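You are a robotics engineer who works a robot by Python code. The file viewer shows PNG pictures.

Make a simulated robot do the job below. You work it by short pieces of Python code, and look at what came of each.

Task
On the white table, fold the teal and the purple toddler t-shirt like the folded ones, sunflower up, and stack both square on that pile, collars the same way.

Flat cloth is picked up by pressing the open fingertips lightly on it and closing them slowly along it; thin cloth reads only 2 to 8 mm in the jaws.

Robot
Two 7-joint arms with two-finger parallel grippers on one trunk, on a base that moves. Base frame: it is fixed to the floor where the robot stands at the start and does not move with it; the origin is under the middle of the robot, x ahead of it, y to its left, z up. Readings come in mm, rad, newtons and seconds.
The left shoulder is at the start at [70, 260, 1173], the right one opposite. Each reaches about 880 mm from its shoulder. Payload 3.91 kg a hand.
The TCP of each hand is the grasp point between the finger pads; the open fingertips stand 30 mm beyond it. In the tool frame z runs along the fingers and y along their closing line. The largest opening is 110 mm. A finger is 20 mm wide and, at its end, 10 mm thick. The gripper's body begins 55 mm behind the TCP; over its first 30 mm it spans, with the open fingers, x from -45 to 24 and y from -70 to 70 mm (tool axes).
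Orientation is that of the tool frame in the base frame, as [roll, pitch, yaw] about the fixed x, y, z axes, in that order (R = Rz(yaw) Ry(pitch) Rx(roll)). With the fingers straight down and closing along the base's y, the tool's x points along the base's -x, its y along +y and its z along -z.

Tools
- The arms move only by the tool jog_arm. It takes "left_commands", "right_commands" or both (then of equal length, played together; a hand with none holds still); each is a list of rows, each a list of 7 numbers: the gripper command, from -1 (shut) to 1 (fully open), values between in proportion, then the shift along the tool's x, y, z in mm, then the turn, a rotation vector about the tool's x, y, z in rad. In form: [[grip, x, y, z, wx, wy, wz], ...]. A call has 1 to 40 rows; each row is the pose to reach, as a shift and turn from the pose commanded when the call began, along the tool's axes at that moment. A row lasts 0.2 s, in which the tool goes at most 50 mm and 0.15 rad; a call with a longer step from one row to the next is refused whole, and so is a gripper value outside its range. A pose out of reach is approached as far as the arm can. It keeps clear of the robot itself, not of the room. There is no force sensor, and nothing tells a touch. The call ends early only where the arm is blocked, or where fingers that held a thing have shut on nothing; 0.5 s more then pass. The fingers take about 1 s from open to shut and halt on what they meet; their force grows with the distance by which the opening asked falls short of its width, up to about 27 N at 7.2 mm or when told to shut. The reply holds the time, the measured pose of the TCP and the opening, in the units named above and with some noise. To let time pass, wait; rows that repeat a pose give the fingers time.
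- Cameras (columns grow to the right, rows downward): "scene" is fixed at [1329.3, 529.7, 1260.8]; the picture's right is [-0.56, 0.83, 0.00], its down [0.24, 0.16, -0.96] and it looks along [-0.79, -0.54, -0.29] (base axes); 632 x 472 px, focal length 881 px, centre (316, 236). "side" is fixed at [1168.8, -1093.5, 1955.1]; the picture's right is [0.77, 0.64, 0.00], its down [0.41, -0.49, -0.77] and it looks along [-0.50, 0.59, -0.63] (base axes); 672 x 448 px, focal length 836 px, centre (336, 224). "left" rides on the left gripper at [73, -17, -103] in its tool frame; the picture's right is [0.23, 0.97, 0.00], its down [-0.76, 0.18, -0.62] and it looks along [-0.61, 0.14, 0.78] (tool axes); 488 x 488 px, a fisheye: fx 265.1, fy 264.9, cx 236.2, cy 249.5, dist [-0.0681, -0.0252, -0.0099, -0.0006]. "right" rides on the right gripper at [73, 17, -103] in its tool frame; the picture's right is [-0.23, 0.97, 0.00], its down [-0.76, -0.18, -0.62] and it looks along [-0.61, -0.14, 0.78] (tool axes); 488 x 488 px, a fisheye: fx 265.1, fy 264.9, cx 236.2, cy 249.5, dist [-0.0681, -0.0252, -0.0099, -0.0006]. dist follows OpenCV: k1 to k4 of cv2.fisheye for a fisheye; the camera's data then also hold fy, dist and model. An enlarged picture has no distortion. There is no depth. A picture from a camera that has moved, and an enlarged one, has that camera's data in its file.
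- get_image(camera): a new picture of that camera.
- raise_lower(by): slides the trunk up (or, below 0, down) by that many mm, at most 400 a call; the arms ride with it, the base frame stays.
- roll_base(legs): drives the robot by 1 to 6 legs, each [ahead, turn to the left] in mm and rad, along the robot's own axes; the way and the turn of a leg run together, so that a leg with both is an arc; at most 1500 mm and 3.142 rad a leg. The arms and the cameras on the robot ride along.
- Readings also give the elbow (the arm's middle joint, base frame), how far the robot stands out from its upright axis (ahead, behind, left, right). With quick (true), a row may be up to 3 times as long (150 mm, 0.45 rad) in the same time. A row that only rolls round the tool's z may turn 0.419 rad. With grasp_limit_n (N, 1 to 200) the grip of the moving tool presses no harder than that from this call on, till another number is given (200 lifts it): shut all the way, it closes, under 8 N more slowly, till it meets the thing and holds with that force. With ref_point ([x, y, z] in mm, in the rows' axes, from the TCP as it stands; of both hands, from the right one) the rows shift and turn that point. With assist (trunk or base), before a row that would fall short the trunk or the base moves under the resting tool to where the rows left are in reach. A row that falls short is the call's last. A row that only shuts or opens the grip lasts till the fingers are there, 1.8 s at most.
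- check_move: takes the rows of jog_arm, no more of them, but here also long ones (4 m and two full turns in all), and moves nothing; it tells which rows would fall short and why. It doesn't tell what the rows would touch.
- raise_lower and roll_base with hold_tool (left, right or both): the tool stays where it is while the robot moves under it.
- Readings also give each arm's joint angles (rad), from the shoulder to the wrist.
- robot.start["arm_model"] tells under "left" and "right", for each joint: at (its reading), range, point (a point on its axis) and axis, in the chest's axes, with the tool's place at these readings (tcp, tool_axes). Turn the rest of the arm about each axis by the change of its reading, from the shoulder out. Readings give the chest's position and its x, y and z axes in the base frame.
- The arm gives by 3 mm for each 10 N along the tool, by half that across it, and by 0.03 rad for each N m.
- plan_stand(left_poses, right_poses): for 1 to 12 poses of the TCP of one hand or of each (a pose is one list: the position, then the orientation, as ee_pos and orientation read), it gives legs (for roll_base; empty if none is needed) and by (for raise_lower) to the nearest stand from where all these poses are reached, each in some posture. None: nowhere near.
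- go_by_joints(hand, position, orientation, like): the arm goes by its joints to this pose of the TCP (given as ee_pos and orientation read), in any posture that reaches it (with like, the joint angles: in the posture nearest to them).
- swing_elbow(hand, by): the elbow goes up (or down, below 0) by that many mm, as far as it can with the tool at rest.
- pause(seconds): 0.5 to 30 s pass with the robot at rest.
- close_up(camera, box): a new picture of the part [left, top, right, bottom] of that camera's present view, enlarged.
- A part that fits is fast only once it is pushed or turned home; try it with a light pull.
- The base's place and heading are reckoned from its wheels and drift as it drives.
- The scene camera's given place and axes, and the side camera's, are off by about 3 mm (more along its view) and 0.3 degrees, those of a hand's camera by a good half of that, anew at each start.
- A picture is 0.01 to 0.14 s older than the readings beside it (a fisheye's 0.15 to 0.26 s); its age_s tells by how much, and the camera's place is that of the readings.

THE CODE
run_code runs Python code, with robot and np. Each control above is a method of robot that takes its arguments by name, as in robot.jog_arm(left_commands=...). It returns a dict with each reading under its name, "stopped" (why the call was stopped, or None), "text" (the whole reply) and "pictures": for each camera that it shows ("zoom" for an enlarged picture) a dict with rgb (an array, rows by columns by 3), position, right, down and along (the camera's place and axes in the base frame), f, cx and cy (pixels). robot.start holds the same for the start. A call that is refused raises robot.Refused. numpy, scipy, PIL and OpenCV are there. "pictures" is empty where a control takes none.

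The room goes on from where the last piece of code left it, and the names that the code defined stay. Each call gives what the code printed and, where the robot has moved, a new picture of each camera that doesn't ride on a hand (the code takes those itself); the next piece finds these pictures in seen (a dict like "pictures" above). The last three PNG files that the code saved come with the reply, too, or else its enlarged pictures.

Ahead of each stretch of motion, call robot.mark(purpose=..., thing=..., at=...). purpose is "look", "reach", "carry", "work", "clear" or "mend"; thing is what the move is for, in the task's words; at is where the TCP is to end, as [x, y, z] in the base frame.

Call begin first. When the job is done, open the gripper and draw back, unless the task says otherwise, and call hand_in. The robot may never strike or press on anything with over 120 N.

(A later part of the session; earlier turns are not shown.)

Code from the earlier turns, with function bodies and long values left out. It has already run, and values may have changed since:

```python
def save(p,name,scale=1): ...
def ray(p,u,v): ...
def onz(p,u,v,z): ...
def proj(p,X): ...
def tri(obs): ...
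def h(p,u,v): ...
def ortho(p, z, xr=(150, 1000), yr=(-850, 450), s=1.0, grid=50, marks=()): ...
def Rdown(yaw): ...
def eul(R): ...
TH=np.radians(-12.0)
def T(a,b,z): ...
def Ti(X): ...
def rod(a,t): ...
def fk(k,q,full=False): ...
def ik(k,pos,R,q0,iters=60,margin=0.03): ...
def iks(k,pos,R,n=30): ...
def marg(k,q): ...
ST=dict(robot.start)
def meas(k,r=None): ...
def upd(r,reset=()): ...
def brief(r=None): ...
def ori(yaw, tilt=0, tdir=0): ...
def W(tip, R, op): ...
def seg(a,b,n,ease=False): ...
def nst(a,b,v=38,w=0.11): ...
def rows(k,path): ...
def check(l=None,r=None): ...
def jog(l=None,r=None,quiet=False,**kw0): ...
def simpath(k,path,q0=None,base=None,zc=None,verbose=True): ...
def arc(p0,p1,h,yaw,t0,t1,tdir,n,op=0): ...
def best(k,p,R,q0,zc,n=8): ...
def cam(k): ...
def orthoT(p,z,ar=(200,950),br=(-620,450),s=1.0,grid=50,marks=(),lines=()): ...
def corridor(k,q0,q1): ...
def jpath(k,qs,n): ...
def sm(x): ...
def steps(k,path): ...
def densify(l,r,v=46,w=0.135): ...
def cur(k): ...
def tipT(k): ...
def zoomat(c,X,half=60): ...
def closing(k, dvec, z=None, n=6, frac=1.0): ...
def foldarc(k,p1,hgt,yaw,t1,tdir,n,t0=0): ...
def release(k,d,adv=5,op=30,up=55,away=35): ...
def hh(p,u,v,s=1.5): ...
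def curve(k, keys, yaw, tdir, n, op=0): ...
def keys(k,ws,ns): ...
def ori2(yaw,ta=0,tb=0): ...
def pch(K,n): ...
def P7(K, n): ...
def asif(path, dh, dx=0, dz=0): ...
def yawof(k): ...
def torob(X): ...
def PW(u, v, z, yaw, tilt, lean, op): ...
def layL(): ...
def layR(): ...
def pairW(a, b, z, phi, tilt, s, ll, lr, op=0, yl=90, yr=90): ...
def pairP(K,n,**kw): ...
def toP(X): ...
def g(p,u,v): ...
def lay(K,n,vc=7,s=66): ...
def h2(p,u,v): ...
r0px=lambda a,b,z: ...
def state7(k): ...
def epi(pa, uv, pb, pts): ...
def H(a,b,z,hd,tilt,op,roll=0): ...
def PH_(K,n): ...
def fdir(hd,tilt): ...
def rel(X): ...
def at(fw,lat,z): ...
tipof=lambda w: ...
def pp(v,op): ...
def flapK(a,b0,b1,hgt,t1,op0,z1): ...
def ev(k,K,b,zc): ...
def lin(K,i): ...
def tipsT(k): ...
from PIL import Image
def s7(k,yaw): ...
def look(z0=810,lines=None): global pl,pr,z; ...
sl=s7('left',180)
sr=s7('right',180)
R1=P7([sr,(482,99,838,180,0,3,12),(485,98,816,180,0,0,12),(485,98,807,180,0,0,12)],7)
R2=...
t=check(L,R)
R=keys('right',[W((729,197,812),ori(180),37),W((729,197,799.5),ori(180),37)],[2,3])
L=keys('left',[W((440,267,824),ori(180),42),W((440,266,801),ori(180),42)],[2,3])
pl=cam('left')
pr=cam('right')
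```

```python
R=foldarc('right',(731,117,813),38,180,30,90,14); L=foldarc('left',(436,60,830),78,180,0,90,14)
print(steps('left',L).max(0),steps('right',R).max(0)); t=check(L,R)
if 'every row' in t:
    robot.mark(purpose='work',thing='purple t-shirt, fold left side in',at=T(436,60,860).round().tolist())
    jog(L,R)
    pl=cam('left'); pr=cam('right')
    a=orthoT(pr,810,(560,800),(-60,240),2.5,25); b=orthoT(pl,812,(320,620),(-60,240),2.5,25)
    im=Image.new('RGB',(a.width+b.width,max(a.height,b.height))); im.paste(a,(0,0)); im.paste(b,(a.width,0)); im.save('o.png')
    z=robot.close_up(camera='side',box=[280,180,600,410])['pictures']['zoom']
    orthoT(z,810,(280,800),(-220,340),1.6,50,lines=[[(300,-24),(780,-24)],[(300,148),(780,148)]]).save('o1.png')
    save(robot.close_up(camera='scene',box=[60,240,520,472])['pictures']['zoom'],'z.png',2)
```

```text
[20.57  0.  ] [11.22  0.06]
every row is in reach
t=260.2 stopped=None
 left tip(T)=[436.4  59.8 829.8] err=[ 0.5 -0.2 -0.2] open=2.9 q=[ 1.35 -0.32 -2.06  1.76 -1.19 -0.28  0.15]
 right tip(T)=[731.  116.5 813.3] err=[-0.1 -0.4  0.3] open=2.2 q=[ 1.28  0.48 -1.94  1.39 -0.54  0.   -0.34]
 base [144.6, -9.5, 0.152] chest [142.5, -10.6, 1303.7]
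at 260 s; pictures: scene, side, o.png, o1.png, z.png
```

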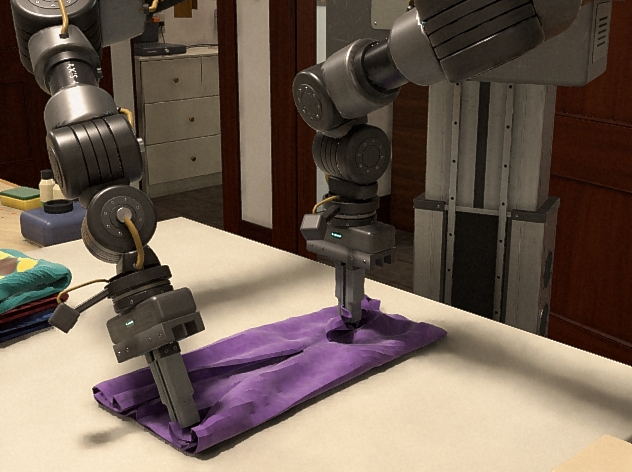

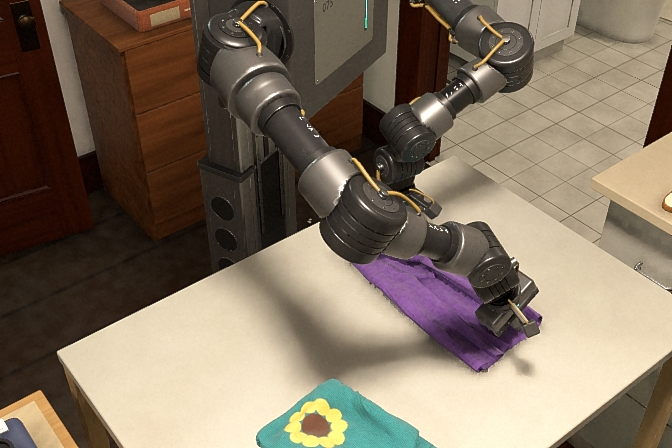

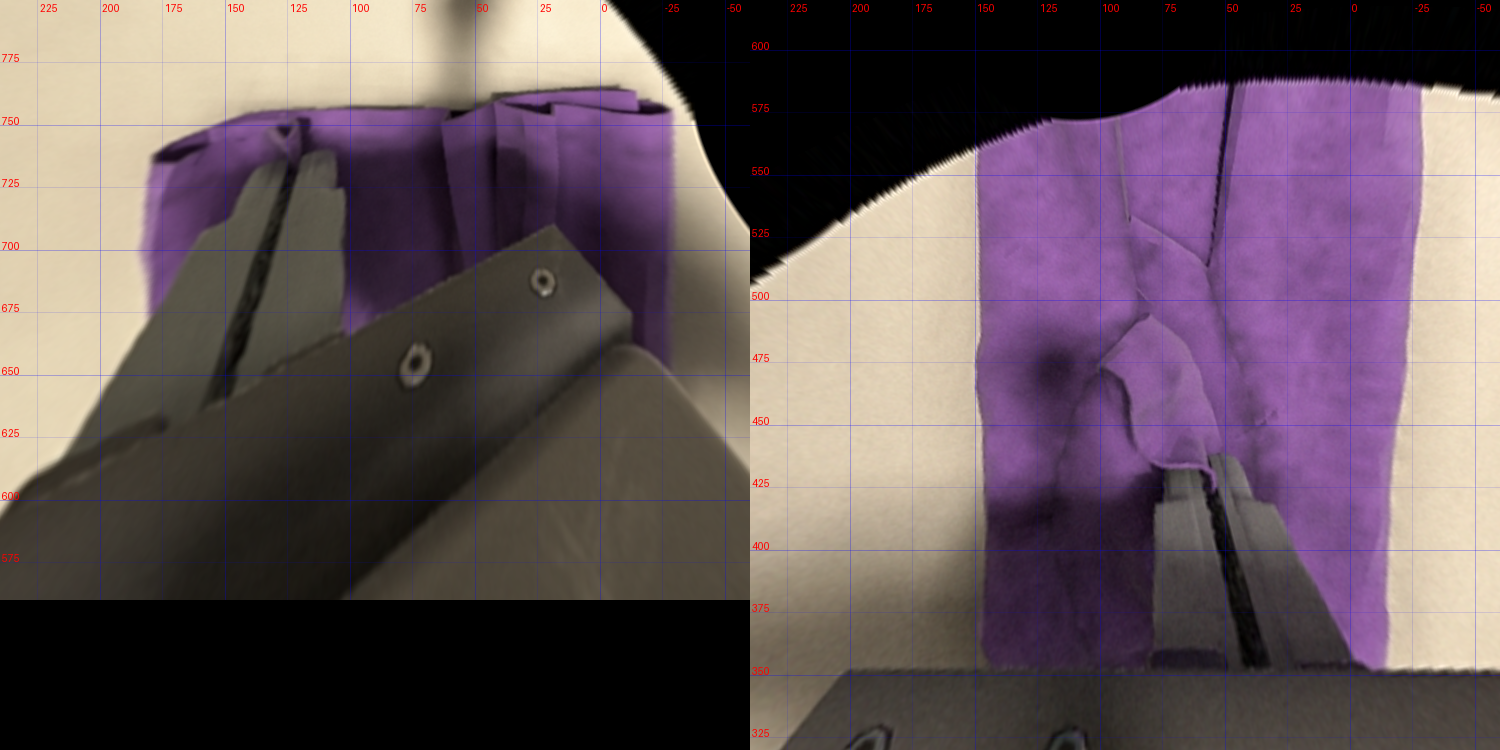

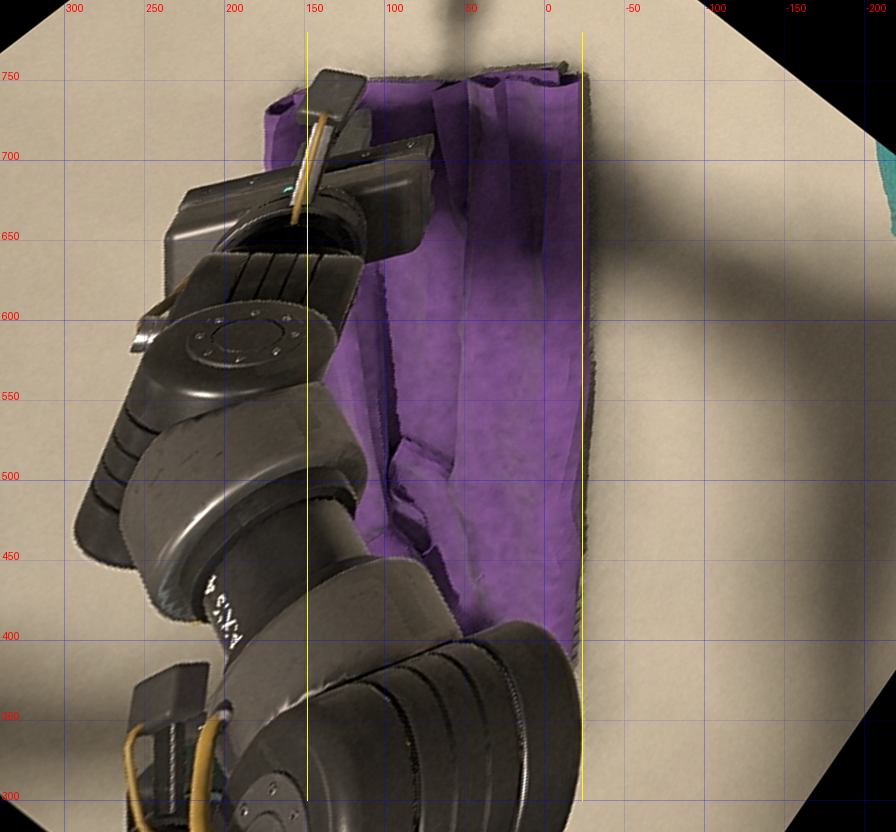

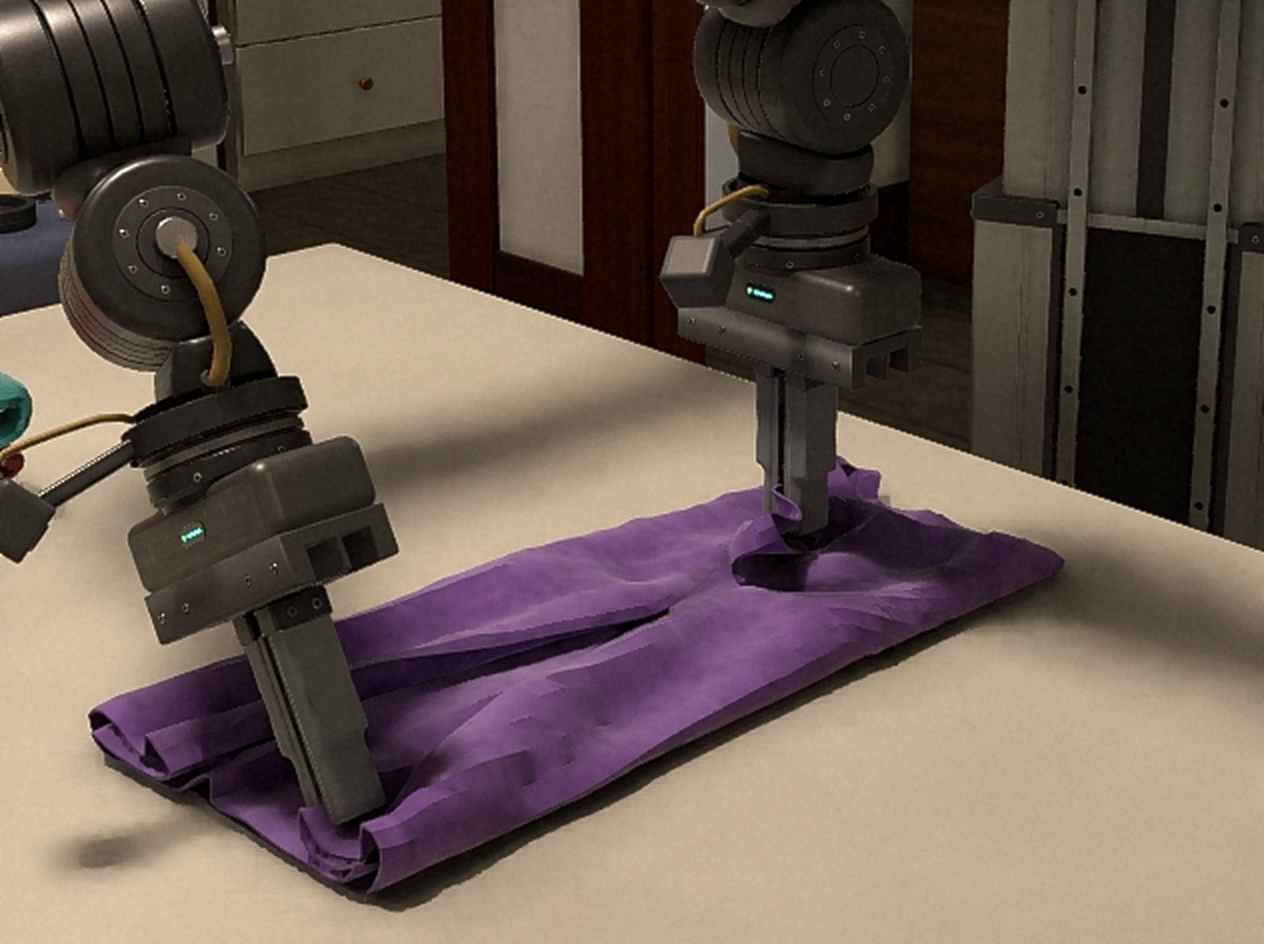

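```python
sr=s7('right',180)
R=P7([sr,(733,102,823,180,0,32,0),(735,86,821,180,0,34,0),(736,78,814,180,0,35,0)],6)
print(steps('right',R).max(0)); t=check(None,R)
if 'every row' in t:
    robot.mark(purpose='work',thing='purple t-shirt, fold left side in',at=T(736,62,840).round().tolist())
    jog(None,R)
    pl=cam('left'); pr=cam('right')
    a=orthoT(pr,810,(560,800),(-60,240),2.5,25); b=orthoT(pl,812,(320,620),(-60,240),2.5,25)
    im=Image.new('RGB',(a.width+b.width,max(a.height,b.height))); im.paste(a,(0,0)); im.paste(b,(a.width,0)); im.save('o.png')
    save(robot.close_up(camera='scene',box=[60,240,520,472])['pictures']['zoom'],'z.png',2)
    save(zoomat('scene',T(735,100,812),55),'b.png')
```

```text
[10.37  0.02]
every row is in reach
t=261.8 stopped=None
 left tip(T)=[436.4  59.5 829.9] err=[ 0.4 -0.5 -0.1] open=2.9 q=[ 1.35 -0.32 -2.06  1.76 -1.19 -0.28  0.15]
 right tip(T)=[735.5  77.7 814.3] err=[-0.5 -0.2  0.3] open=2.2 q=[ 1.24  0.61 -1.92  1.44 -0.44  0.05 -0.43]
 base [144.6, -9.5, 0.152] chest [142.5, -11.1, 1303.7]
at 262 s; pictures: scene, side, o.png, z.png, b.png
```

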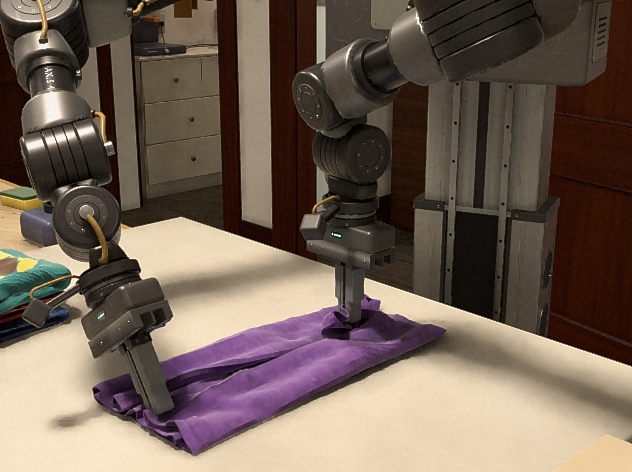

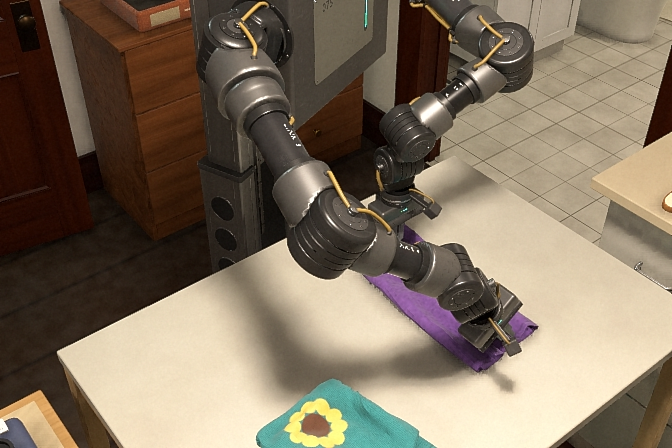

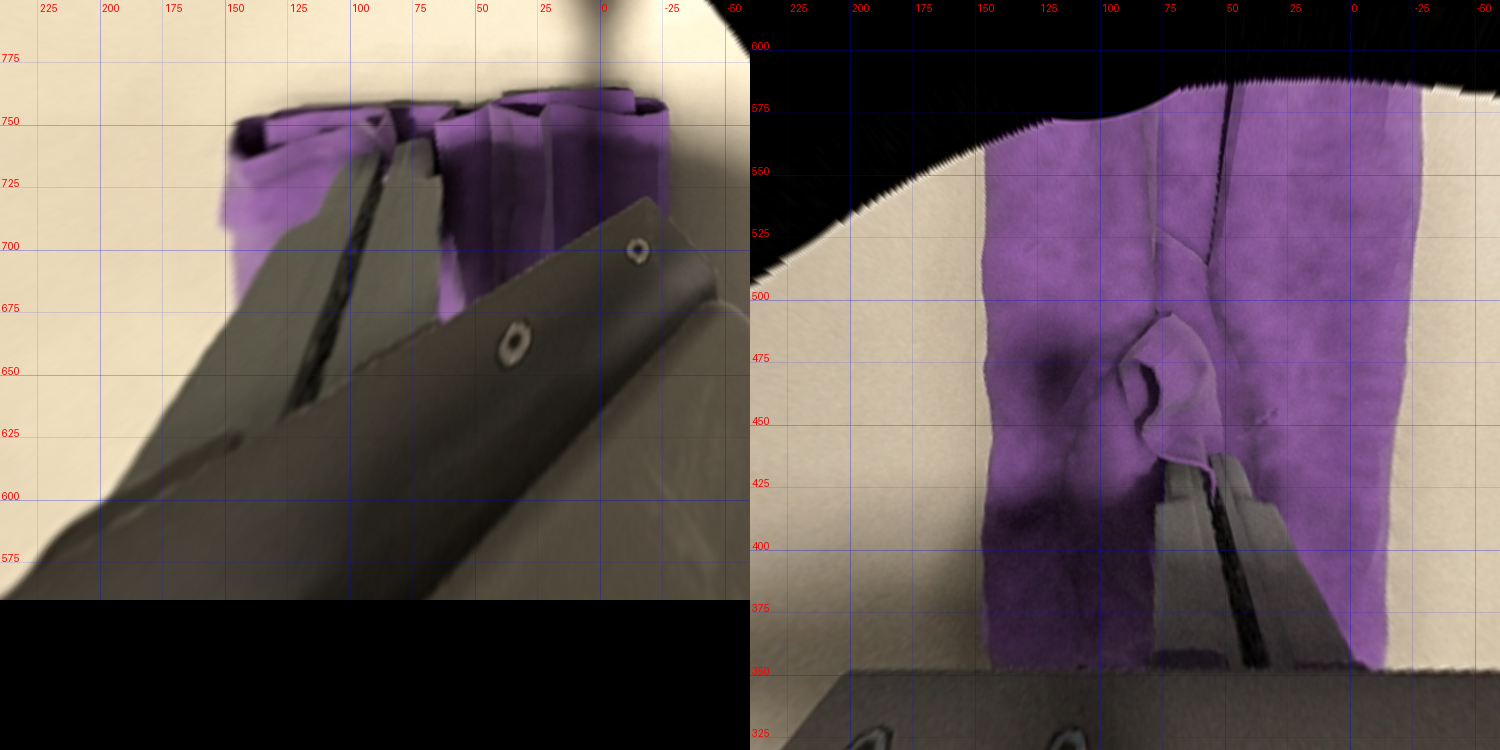

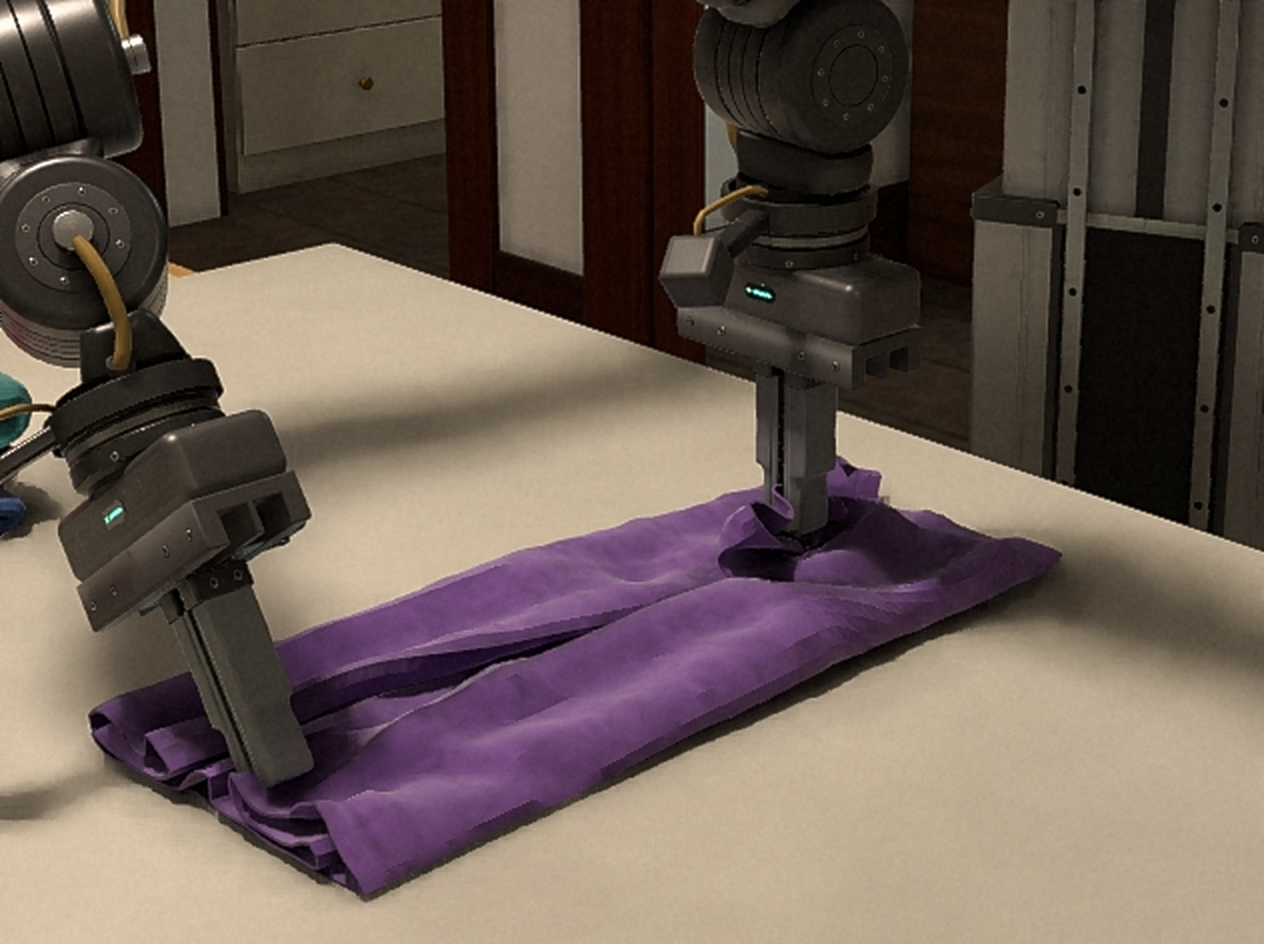

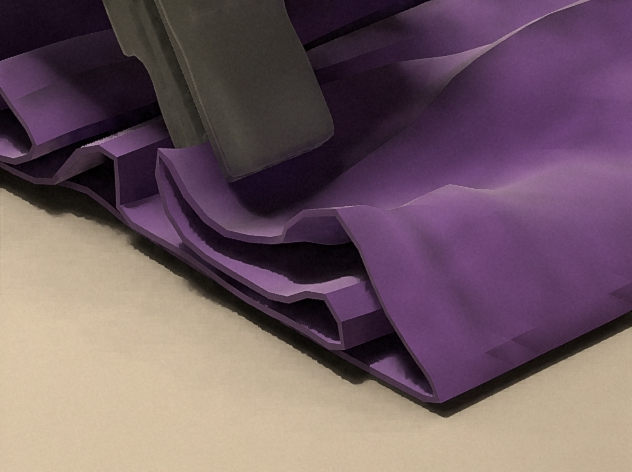

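```python
sl=s7('left',180); sr=s7('right',180); sl[6]=12; sr[6]=12
R=[W(sr[:3],ori2(*sr[3:6]),12)]+P7([sr,(737,68,818,180,0,24,22),(738,54,817,178,0,12,22),(739,38,822,172,0,4,24),(740,20,852,160,0,0,30)],12)
L=[W(sl[:3],ori2(*sl[3:6]),12)]+P7([sl,(441,48,823,180,0,-4,24),(447,26,819,180,0,-10,24),(452,4,817,180,0,-15,24),(470,8,858,184,0,-15,28)],12)
print(steps('left',L).max(0),steps('right',R).max(0)); t=check(L,R)
save(zoomat('scene',T(445,70,825),55),'b.png')
save(robot.close_up(camera='left',box=[160,80,330,250])['pictures']['zoom'],'d.png')
```

```text
[21.52  0.04] [14.62  0.08]
every row is in reach
at 262 s; pictures: scene, side, b.png, d.png
```

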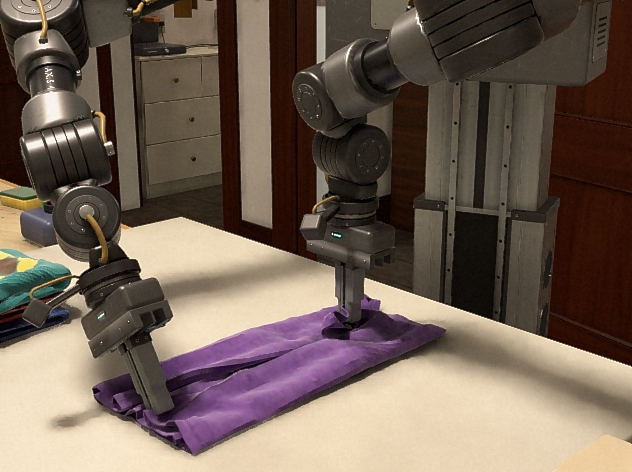

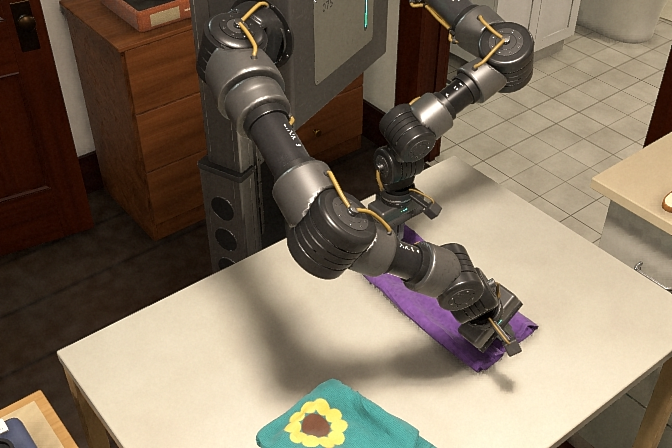

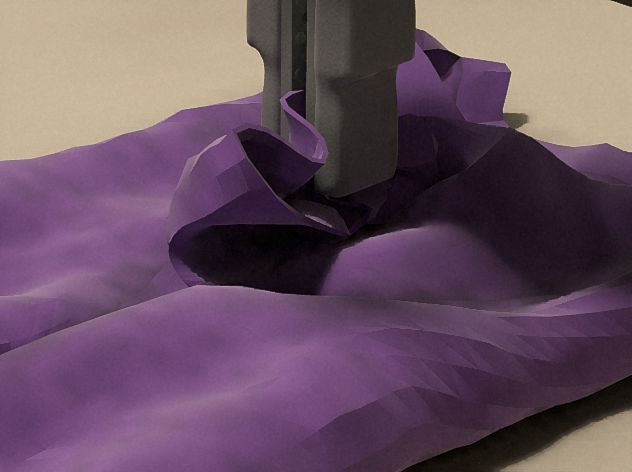

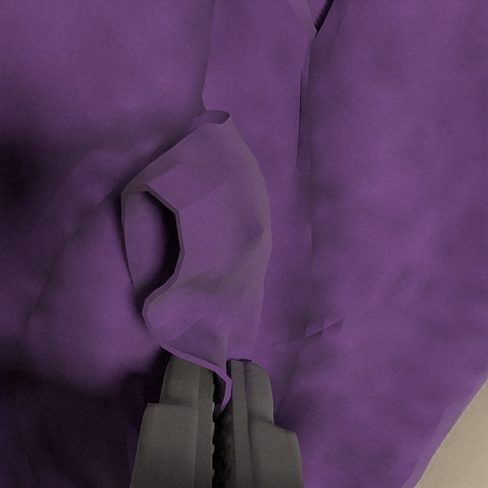

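```python
sl=s7('left',180); sr=s7('right',180)
L=P7([sl,(438,48,830,180,0,-4,0),(440,38,826,180,0,-8,0)],3)+[W((440,38,826),ori2(180,0,-8),12)]+P7([(440,38,826,180,0,-8,12),(445,27,822,180,0,-12,22),(452,10,820,180,0,-16,22),(458,-6,819,180,0,-20,22),(475,2,862,184,0,-20,28)],11)
sr[6]=12
R=[W(sr[:3],ori2(*sr[3:6]),12)]+P7([sr,(737,69,818,180,0,24,22),(738,56,818,178,0,12,22),(739,42,824,172,0,4,24),(740,20,852,160,0,0,30)],14)
print(steps('left',L).max(0),steps('right',R).max(0)); t=check(L,R)
if 'every row' in t:
    robot.mark(purpose='clear',thing='purple t-shirt, left flap',at=T(475,12,890).round().tolist())
    jog(L,R)
    pl=cam('left'); pr=cam('right')
    a=orthoT(pr,810,(560,800),(-60,240),2.5,25); b=orthoT(pl,812,(320,620),(-60,240),2.5,25)
    im=Image.new('RGB',(a.width+b.width,max(a.height,b.height))); im.paste(a,(0,0)); im.paste(b,(a.width,0)); im.save('o.png')
    save(robot.close_up(camera='scene',box=[60,240,520,472])['pictures']['zoom'],'z.png',2)
    save(zoomat('scene',T(445,60,822),65),'b.png')
```

```text
[24.36  0.05] [12.62  0.07]
every row is in reach
t=265.3 stopped=None
 left tip(T)=[475.    1.4 862.6] err=[-0.3 -0.6  0.6] open=28.5 q=[ 1.33 -0.17 -1.92  1.75 -0.96 -0.27 -0.04]
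 right tip(T)=[740.1  19.9 852.5] err=[ 0.  -0.3  0.5] open=30.4 q=[ 1.47  0.39 -1.98  1.4  -1.11 -0.02  0.16]
 base [144.6, -9.5, 0.152] chest [142.5, -11.0, 1303.3]
at 265 s; pictures: scene, side, o.png, z.png, b.png
```

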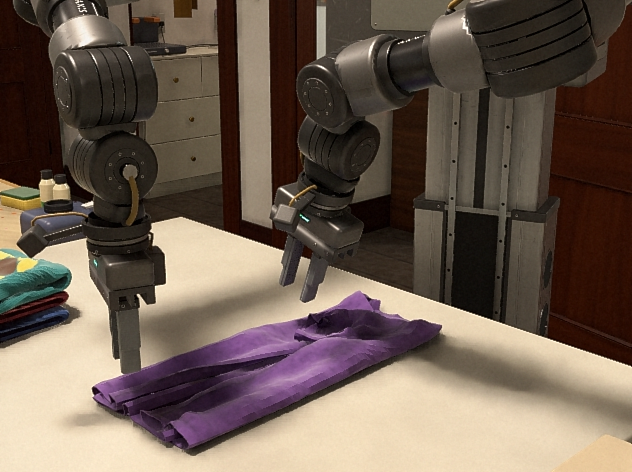

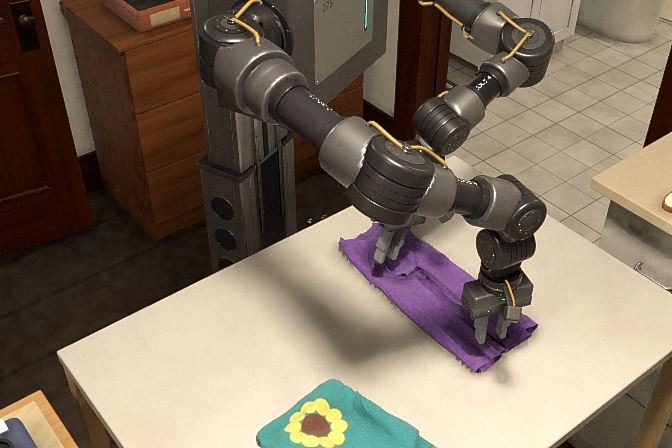

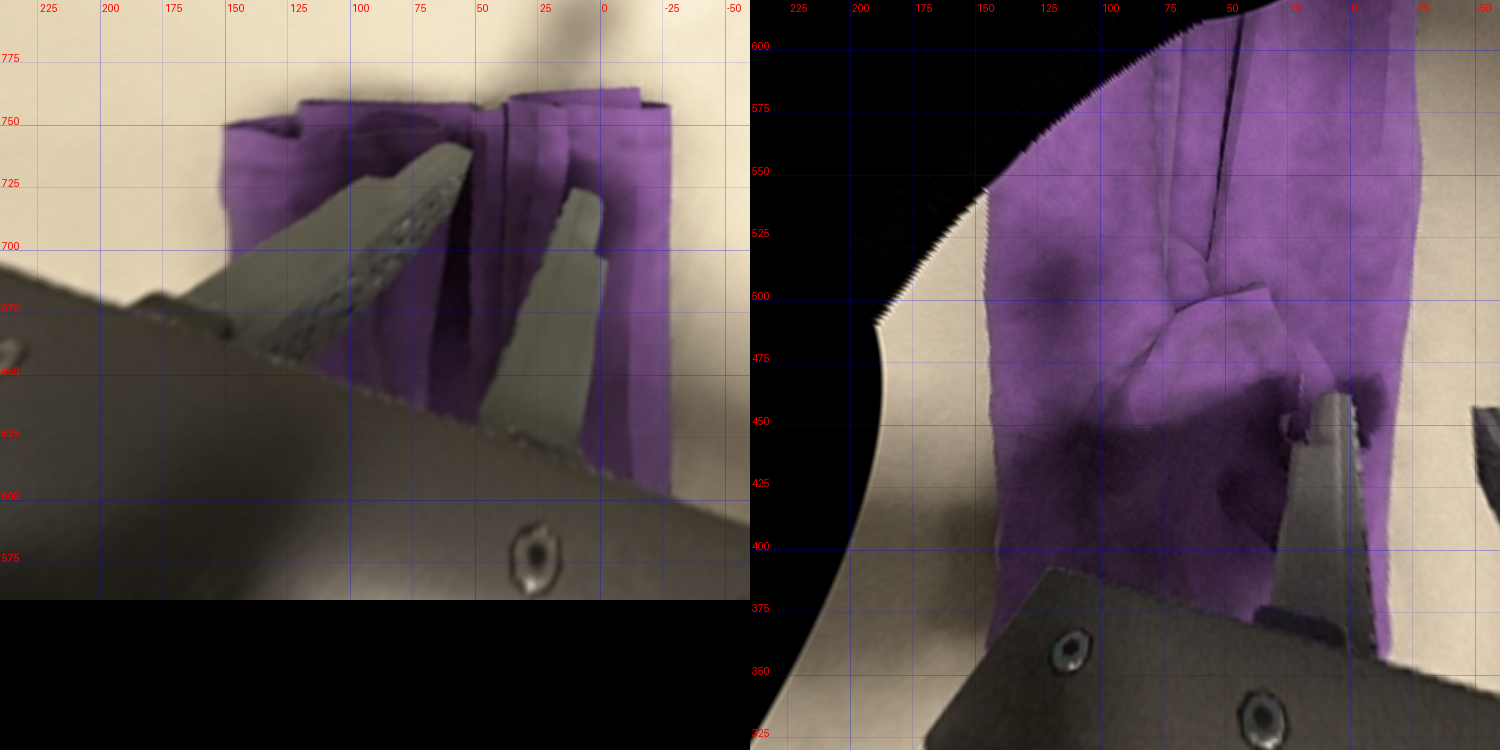

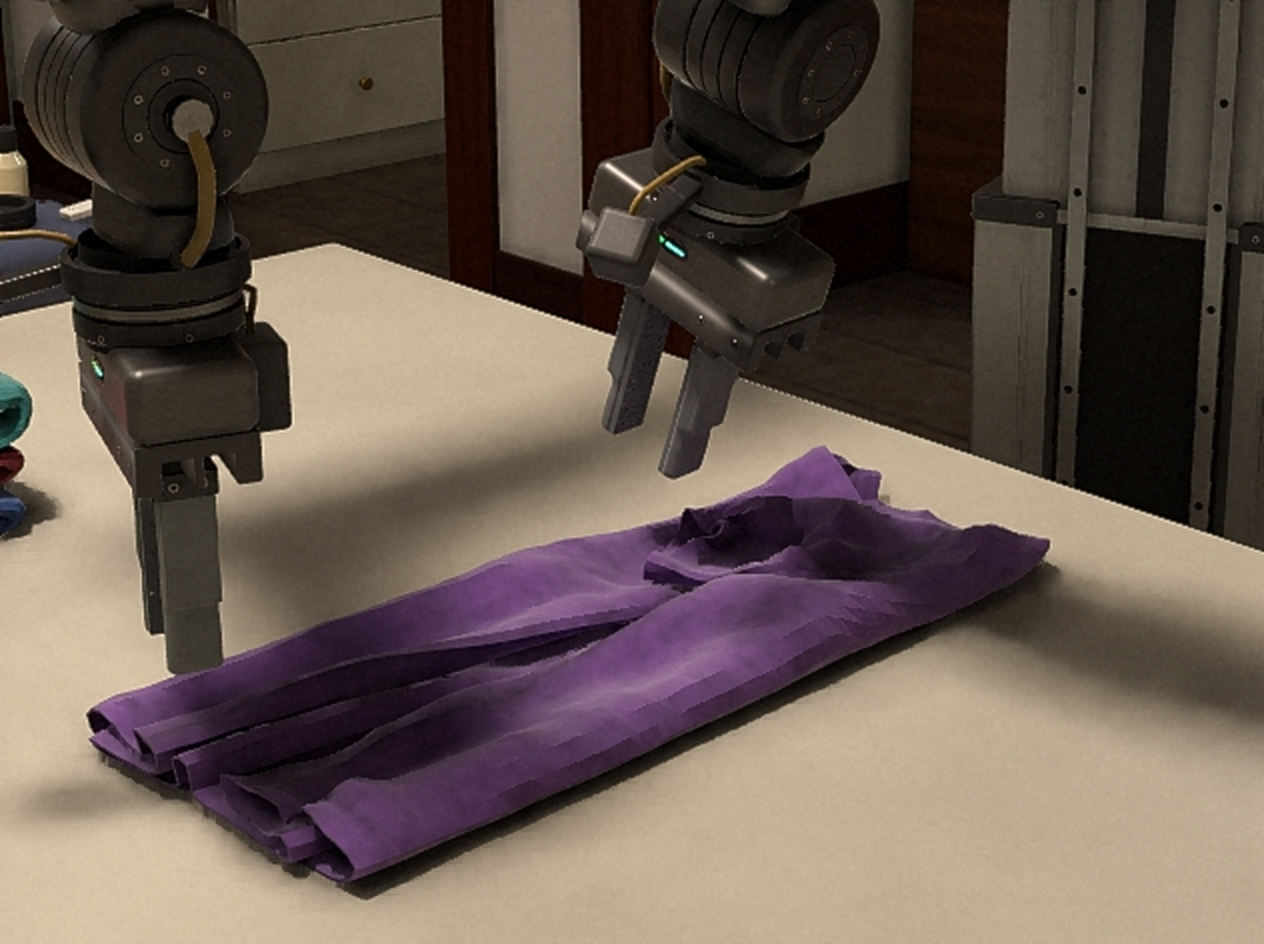

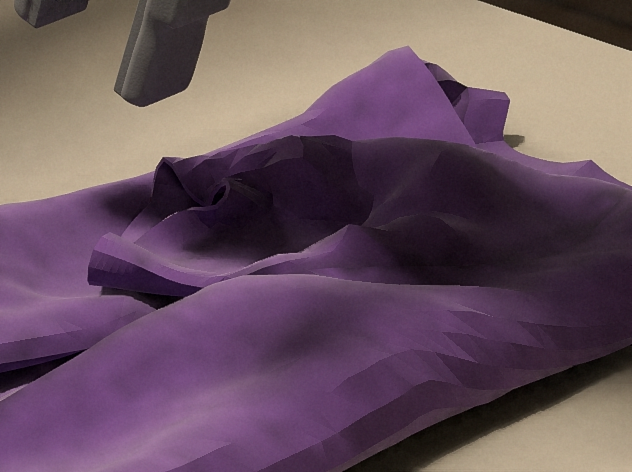

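```python
b=zoomat('scene',T(445,60,822),65)
d=robot.close_up(camera='left',box=[130,90,330,290])['pictures']['zoom']; save(d,'d.png')
a=zoomat('side',T(420,50,815),60); save(a,'a.png')
for hd in (21,12,6):
  for a0 in (143,60):
    bb=list(T(a0,21,0)[:2])+[TH+np.radians(hd)]
    out=[]
    for i,k in enumerate(('left','right')):
        p=[pairW(*v,yl=270)[i] for v in [(760,60,802,0,0,62,6,6),(700,60,900,0,5,62,6,6),(560,60,1000,0,15,62,6,6),(430,60,940,0,20,62,6,6),(360,60,845,0,25,62,6,6),(330,60,835,0,0,62,6,6)]]
        o=simpath(k,p[:1]*4+p,[1.5,0.2,-2.1,1.8,-1.1,-0.2,1.3],bb,1304,False)[4:]
        out.append([(round(x[1]) if x[1]>2 else round(float(x[3]),2)) for x in o])
    print(hd,a0,out)
```

```text
21 143 [[48, 0.05, 0.27, 0.04, 17, 0.24], [0.54, 0.36, 8, 60, 59, 8]]
21 60 [[100, 37, 0.18, 0.14, 0.07, 0.26], [0.52, 0.37, 0.12, 21, 37, 0.14]]
12 143 [[9, 0.35, 0.27, 4, 33, 0.19], [0.51, 0.34, 0.12, 29, 50, 0.11]]
12 60 [[69, 0.09, 0.45, 0.25, 0.06, 0.38], [0.03, 0.43, 0.2, 0.05, 20, 0.24]]
6 143 [[0.18, 0.32, 0.13, 24, 35, 0.13], [0.43, 0.33, 0.11, 15, 46, 0.12]]
6 60 [[51, 0.3, 0.46, 0.16, 0.03, 0.31], [23, 0.41, 0.36, 0.15, 17, 0.31]]
at 265 s; pictures: d.png, a.png
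```

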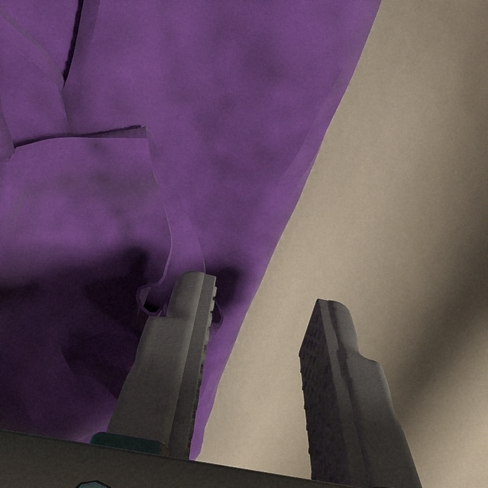

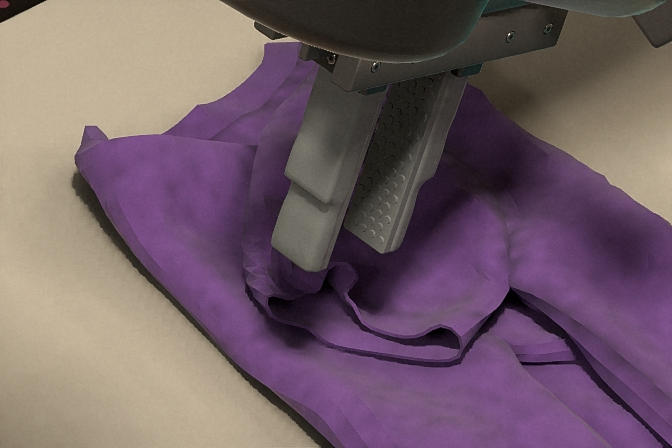

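```python
for hd,a0 in ((5,155),(5,165),(3,160)):
    bb=list(T(a0,24,0)[:2])+[TH+np.radians(hd)]
    out=[]
    for i,k in enumerate(('left','right')):
        p=[pairW(*v,yl=270)[i] for v in [(752,61,830,0,-4,63,6,6),(752,61,802,0,-4,63,6,6),(735,61,802,0,-4,63,6,6),(690,60,900,0,5,63,6,6),(620,60,975,0,15,63,6,6)]]
        o=simpath(k,p[:1]*4+p,[1.5,0.2,-2.1,1.8,-1.1,-0.2,1.3],bb,1304,False)[4:]
        out.append([(round(x[1]) if x[1]>2 else round(float(x[3]),2)) for x in o])
    print(hd,a0,out)
robot.mark(purpose='reach',thing='purple t-shirt, hem corners',at=T(740,20,882).round().tolist())
dh=TH+np.radians(4.5)-ST['robot x, y, heading'][2]; print(dh)
r=robot.roll_base(legs=[[16,round(float(dh),3)]],hold_tool='both'); upd(r,('left','right')); brief()
print(Ti(np.array(ST['robot x, y, heading'][:2]+[0])), np.degrees(ST['robot x, y, heading'][2]-TH), np.round(state7('left'),1),np.round(state7('right'),1))
pl=cam('left'); pr=cam('right')
a=orthoT(pr,810,(560,800),(-60,240),2.5,25); b=orthoT(pl,822,(320,620),(-60,240),2.5,25)
im=Image.new('RGB',(a.width+b.width,max(a.height,b.height))); im.paste(a,(0,0)); im.paste(b,(a.width,0)); im.save('o.png')
z=robot.close_up(camera='side',box=[280,180,600,410])['pictures']['zoom']
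orthoT(z,810,(280,800),(-220,340),1.6,50,lines=[[(300,-24),(780,-24)],[(300,148),(780,148)]]).save('o1.png')
```

```text
5 155 [[0.28, 0.22, 0.31, 0.32, 0.2], [0.43, 0.4, 0.45, 0.33, 0.18]]
5 165 [[0.32, 0.28, 0.35, 0.33, 0.21], [0.43, 0.43, 0.45, 0.33, 0.18]]
3 160 [[0.38, 0.34, 0.4, 0.34, 0.21], [0.38, 0.34, 0.4, 0.32, 0.18]]
-0.2828996938995747
t=268.8 stopped=None
 left tip(T)=[475.2   2.6 862.3] err=[0. 0. 0.] open=28.5 q=[ 1.32  0.07 -1.94  2.02 -0.95 -0.48  0.21]
 right tip(T)=[740.2  21.6 852.2] err=[0. 0. 0.] open=30.4 q=[ 1.44 -0.04 -2.    1.01 -1.14  0.12 -0.04]
 base [160.1, -10.1, -0.124] chest [158.4, -10.7, 1304.0]
[158.7   23.41   0.  ] 4.895323340377793 [ 475.2    2.6  862.3 -175.9    0.2  -20.1   28. ] [740.2  21.6 852.2 160.1  -0.2   0.1  30. ]
at 269 s; pictures: scene, side, o.png, o1.png
```

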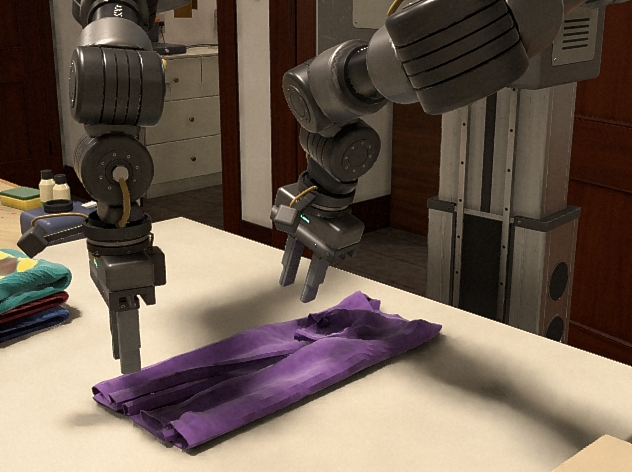

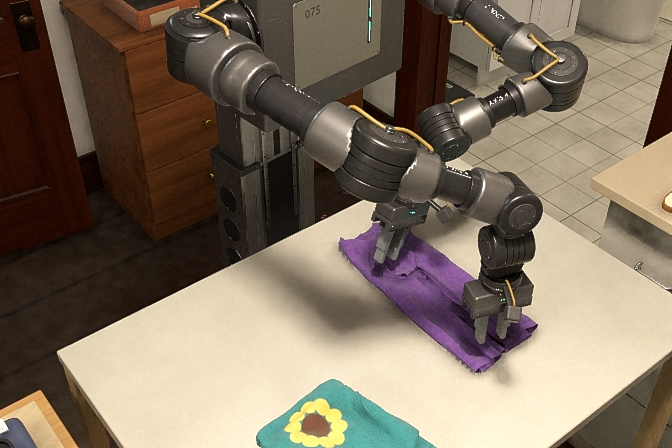

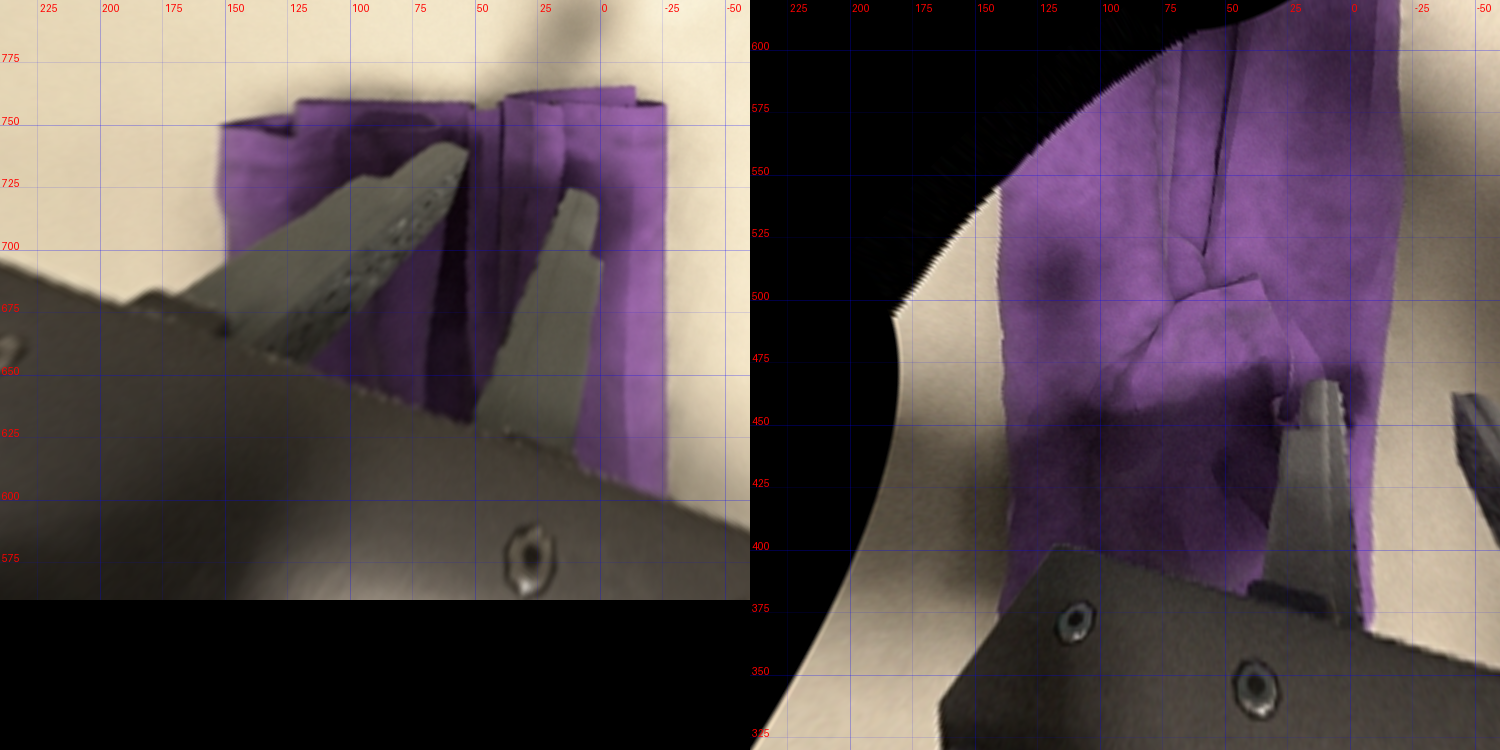

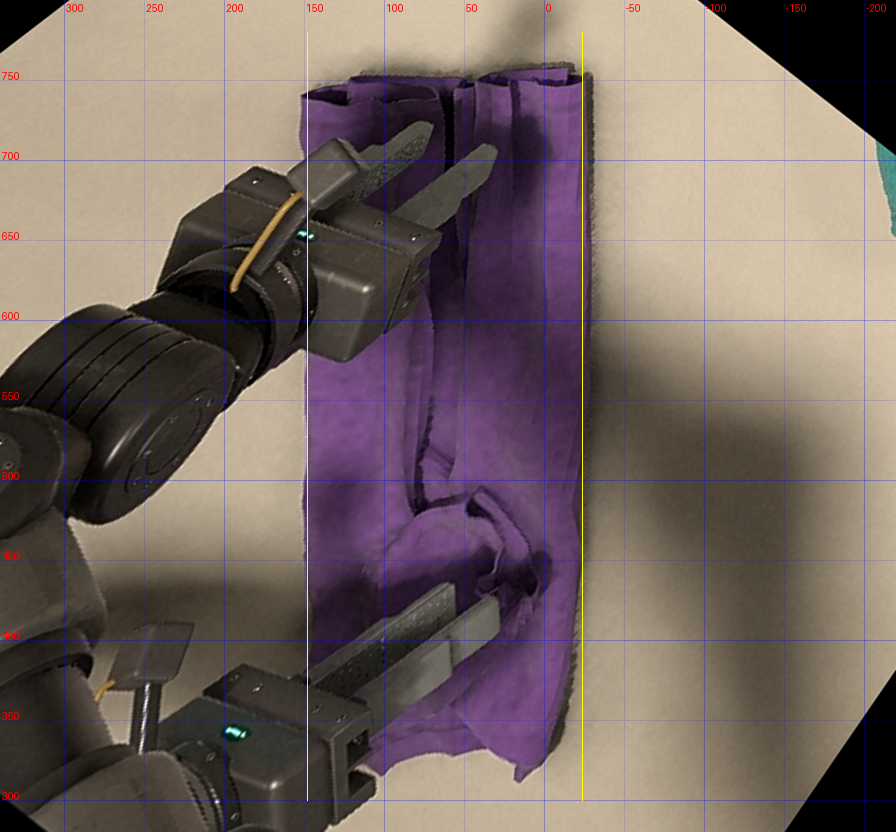

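```python
sl=s7('left',180); sr=s7('right',180)
def mk(ln,s=63):
    L1=P7([sl,(456,14,850,184,0,-14,16),(449,19,826,184,0,-8,12),(448,19,810,184,0,-6,12)],7)
    L2=P7([(448,19,810,184,0,-6,12),(456,28,850,192,0,-6,16),(530,85,872,215,0,-ln,28),(630,130,870,240,-1,-ln,40),(715,134,856,262,-3,-ln,46),(746,61+s,836,270,-4,-ln,46)],16)
    R=P7(lin([sr,(745,8,852,0,-1,ln*.4,36),(750,0,846,0,-3,ln*.8,44),(751,61-s,836,90,-4,ln,46)],3),23)
    return L1,L2,R
for ln in (0,3,6):
    L1,L2,R=mk(ln); print(ln,steps('left',L1+L2).max(0),steps('right',R).max(0))
    p=[pairW(*v,yl=270) for v in [(749,61,802,0,-4,63,ln,ln),(735,61,802,0,-4,63,ln,ln),(690,60,900,0,5,63,ln,ln),(620,60,975,0,15,63,ln,ln)]]
    check(L1+L2+[x[0] for x in p],R+[x[1] for x in p])
```

```text
0 [36.71  0.15] [2.19 0.05]
every row is in reach
3 [36.71  0.15] [2.27 0.05]
every row is in reach
6 [36.71  0.14] [2.35 0.05]
every row is in reach
at 269 s; pictures: scene, side
```

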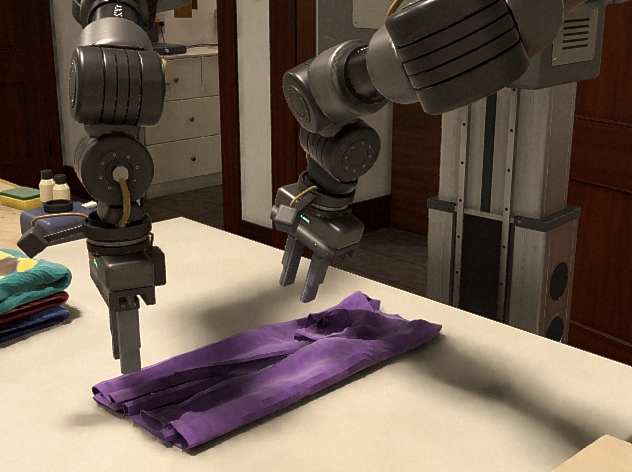

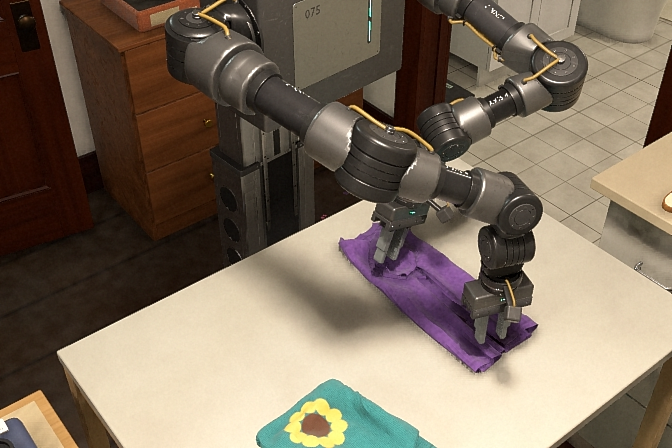

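```python
L1,L2,R=mk(0)
for back in (110,140,170):
  for tl in (20,35):
    p=[pairW(*v,yl=270) for v in [(620-back,60,975,0,12,63,0,0),(440,61,945,0,tl*.7,63,0,0),(385,62,890,0,tl*.9,63,0,0),(350,62,840,0,tl,63,0,0),(315,62,835,0,0,63,0,0),(330,62,900,0,0,63,0,0)]]
    p0=[pairW(*v,yl=270) for v in [(735,61,802,0,-4,63,0,0),(620,60,975,0,12,63,0,0)]]
    print(back,tl); check(L1+L2+[x[0] for x in p0]+asif([x[0] for x in p],0,-back),R+[x[1] for x in p0]+asif([x[1] for x in p],0,-back))
```

```text
110 20
left hand would fall short: row 27, 28, 29, 30 (row 27: the arm would meet the other arm; short by 12.0 mm and 0.0 rad; another posture of the arm reaches the last pose; with assist the robot looks for a place from which the rows are in reach)
right hand would fall short: row 30 (row 30: the arm would meet the other arm; short by 16.0 mm and 0.227 rad; the last pose is in reach with the trunk moved by -150.0 mm; with assist the robot looks for a place from which the rows are in reach)
110 35
left hand would fall short: row 27, 28, 29, 30 (row 27: the arm would meet the other arm; short by 40.0 mm and 0.105 rad; another posture of the arm reaches the last pose; with assist the robot looks for a place from which the rows are in reach)
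right hand would fall short: row 28, 29, 30 (row 28: joint 2, 5 at its end (1 is at the shoulder); short by 38.0 mm and 0.052 rad; the last pose is in reach with the trunk moved by -150.0 mm; with assist the robot looks for a place from which the rows are in reach)
140 20
left hand would fall short: row 28, 29, 30 (row 28: the arm would meet the other arm; short by 66.0 mm and 0.052 rad; another posture of the arm reaches the last pose; with assist the robot looks for a place from which the rows are in reach)
right hand would fall short: row 30 (row 30: the arm would meet the other arm; short by 21.0 mm and 0.297 rad; the last pose is in reach with the trunk moved by -150.0 mm; with assist the robot looks for a place from which the rows are in reach)
140 35
left hand would fall short: row 27, 28, 29, 30 (row 27: the arm would meet the other arm; short by 25.0 mm and 0.087 rad; another posture of the arm reaches the last pose; with assist the robot looks for a place from which the rows are in reach)
right hand would fall short: row 28, 29, 30 (row 28: joint 2, 5 at its end (1 is at the shoulder); short by 12.0 mm and 0.017 rad; the last pose is in reach with the trunk moved by -150.0 mm; with assist the robot looks for a place from which the rows are in reach)
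170 20
left hand would fall short: row 28, 29, 30 (row 28: the arm would meet the other arm; short by 39.0 mm and 0.035 rad; another posture of the arm reaches the last pose; with assist the robot looks for a place from which the rows are in reach)
right hand would fall short: row 30 (row 30: the arm would meet the other arm; short by 21.0 mm and 0.297 rad; the last pose is in reach with the trunk moved by -200.0 mm; with assist the robot looks for a place from which the rows are in reach)
170 35
left hand would fall short: row 27, 28, 29, 30 (row 27: the arm would meet the other arm; short by 9.0 mm and 0.052 rad; another posture of the arm reaches the last pose; with assist the robot looks for a place from which the rows are in reach)
right hand would fall short: row 29, 30 (row 29: joint 2, 5 at its end (1 is at the shoulder); short by 43.0 mm and 0.052 rad; the last pose is in reach with the trunk moved by -200.0 mm; with assist the robot looks for a place from which the rows are in reach)
at 269 s; pictures: scene, side
```

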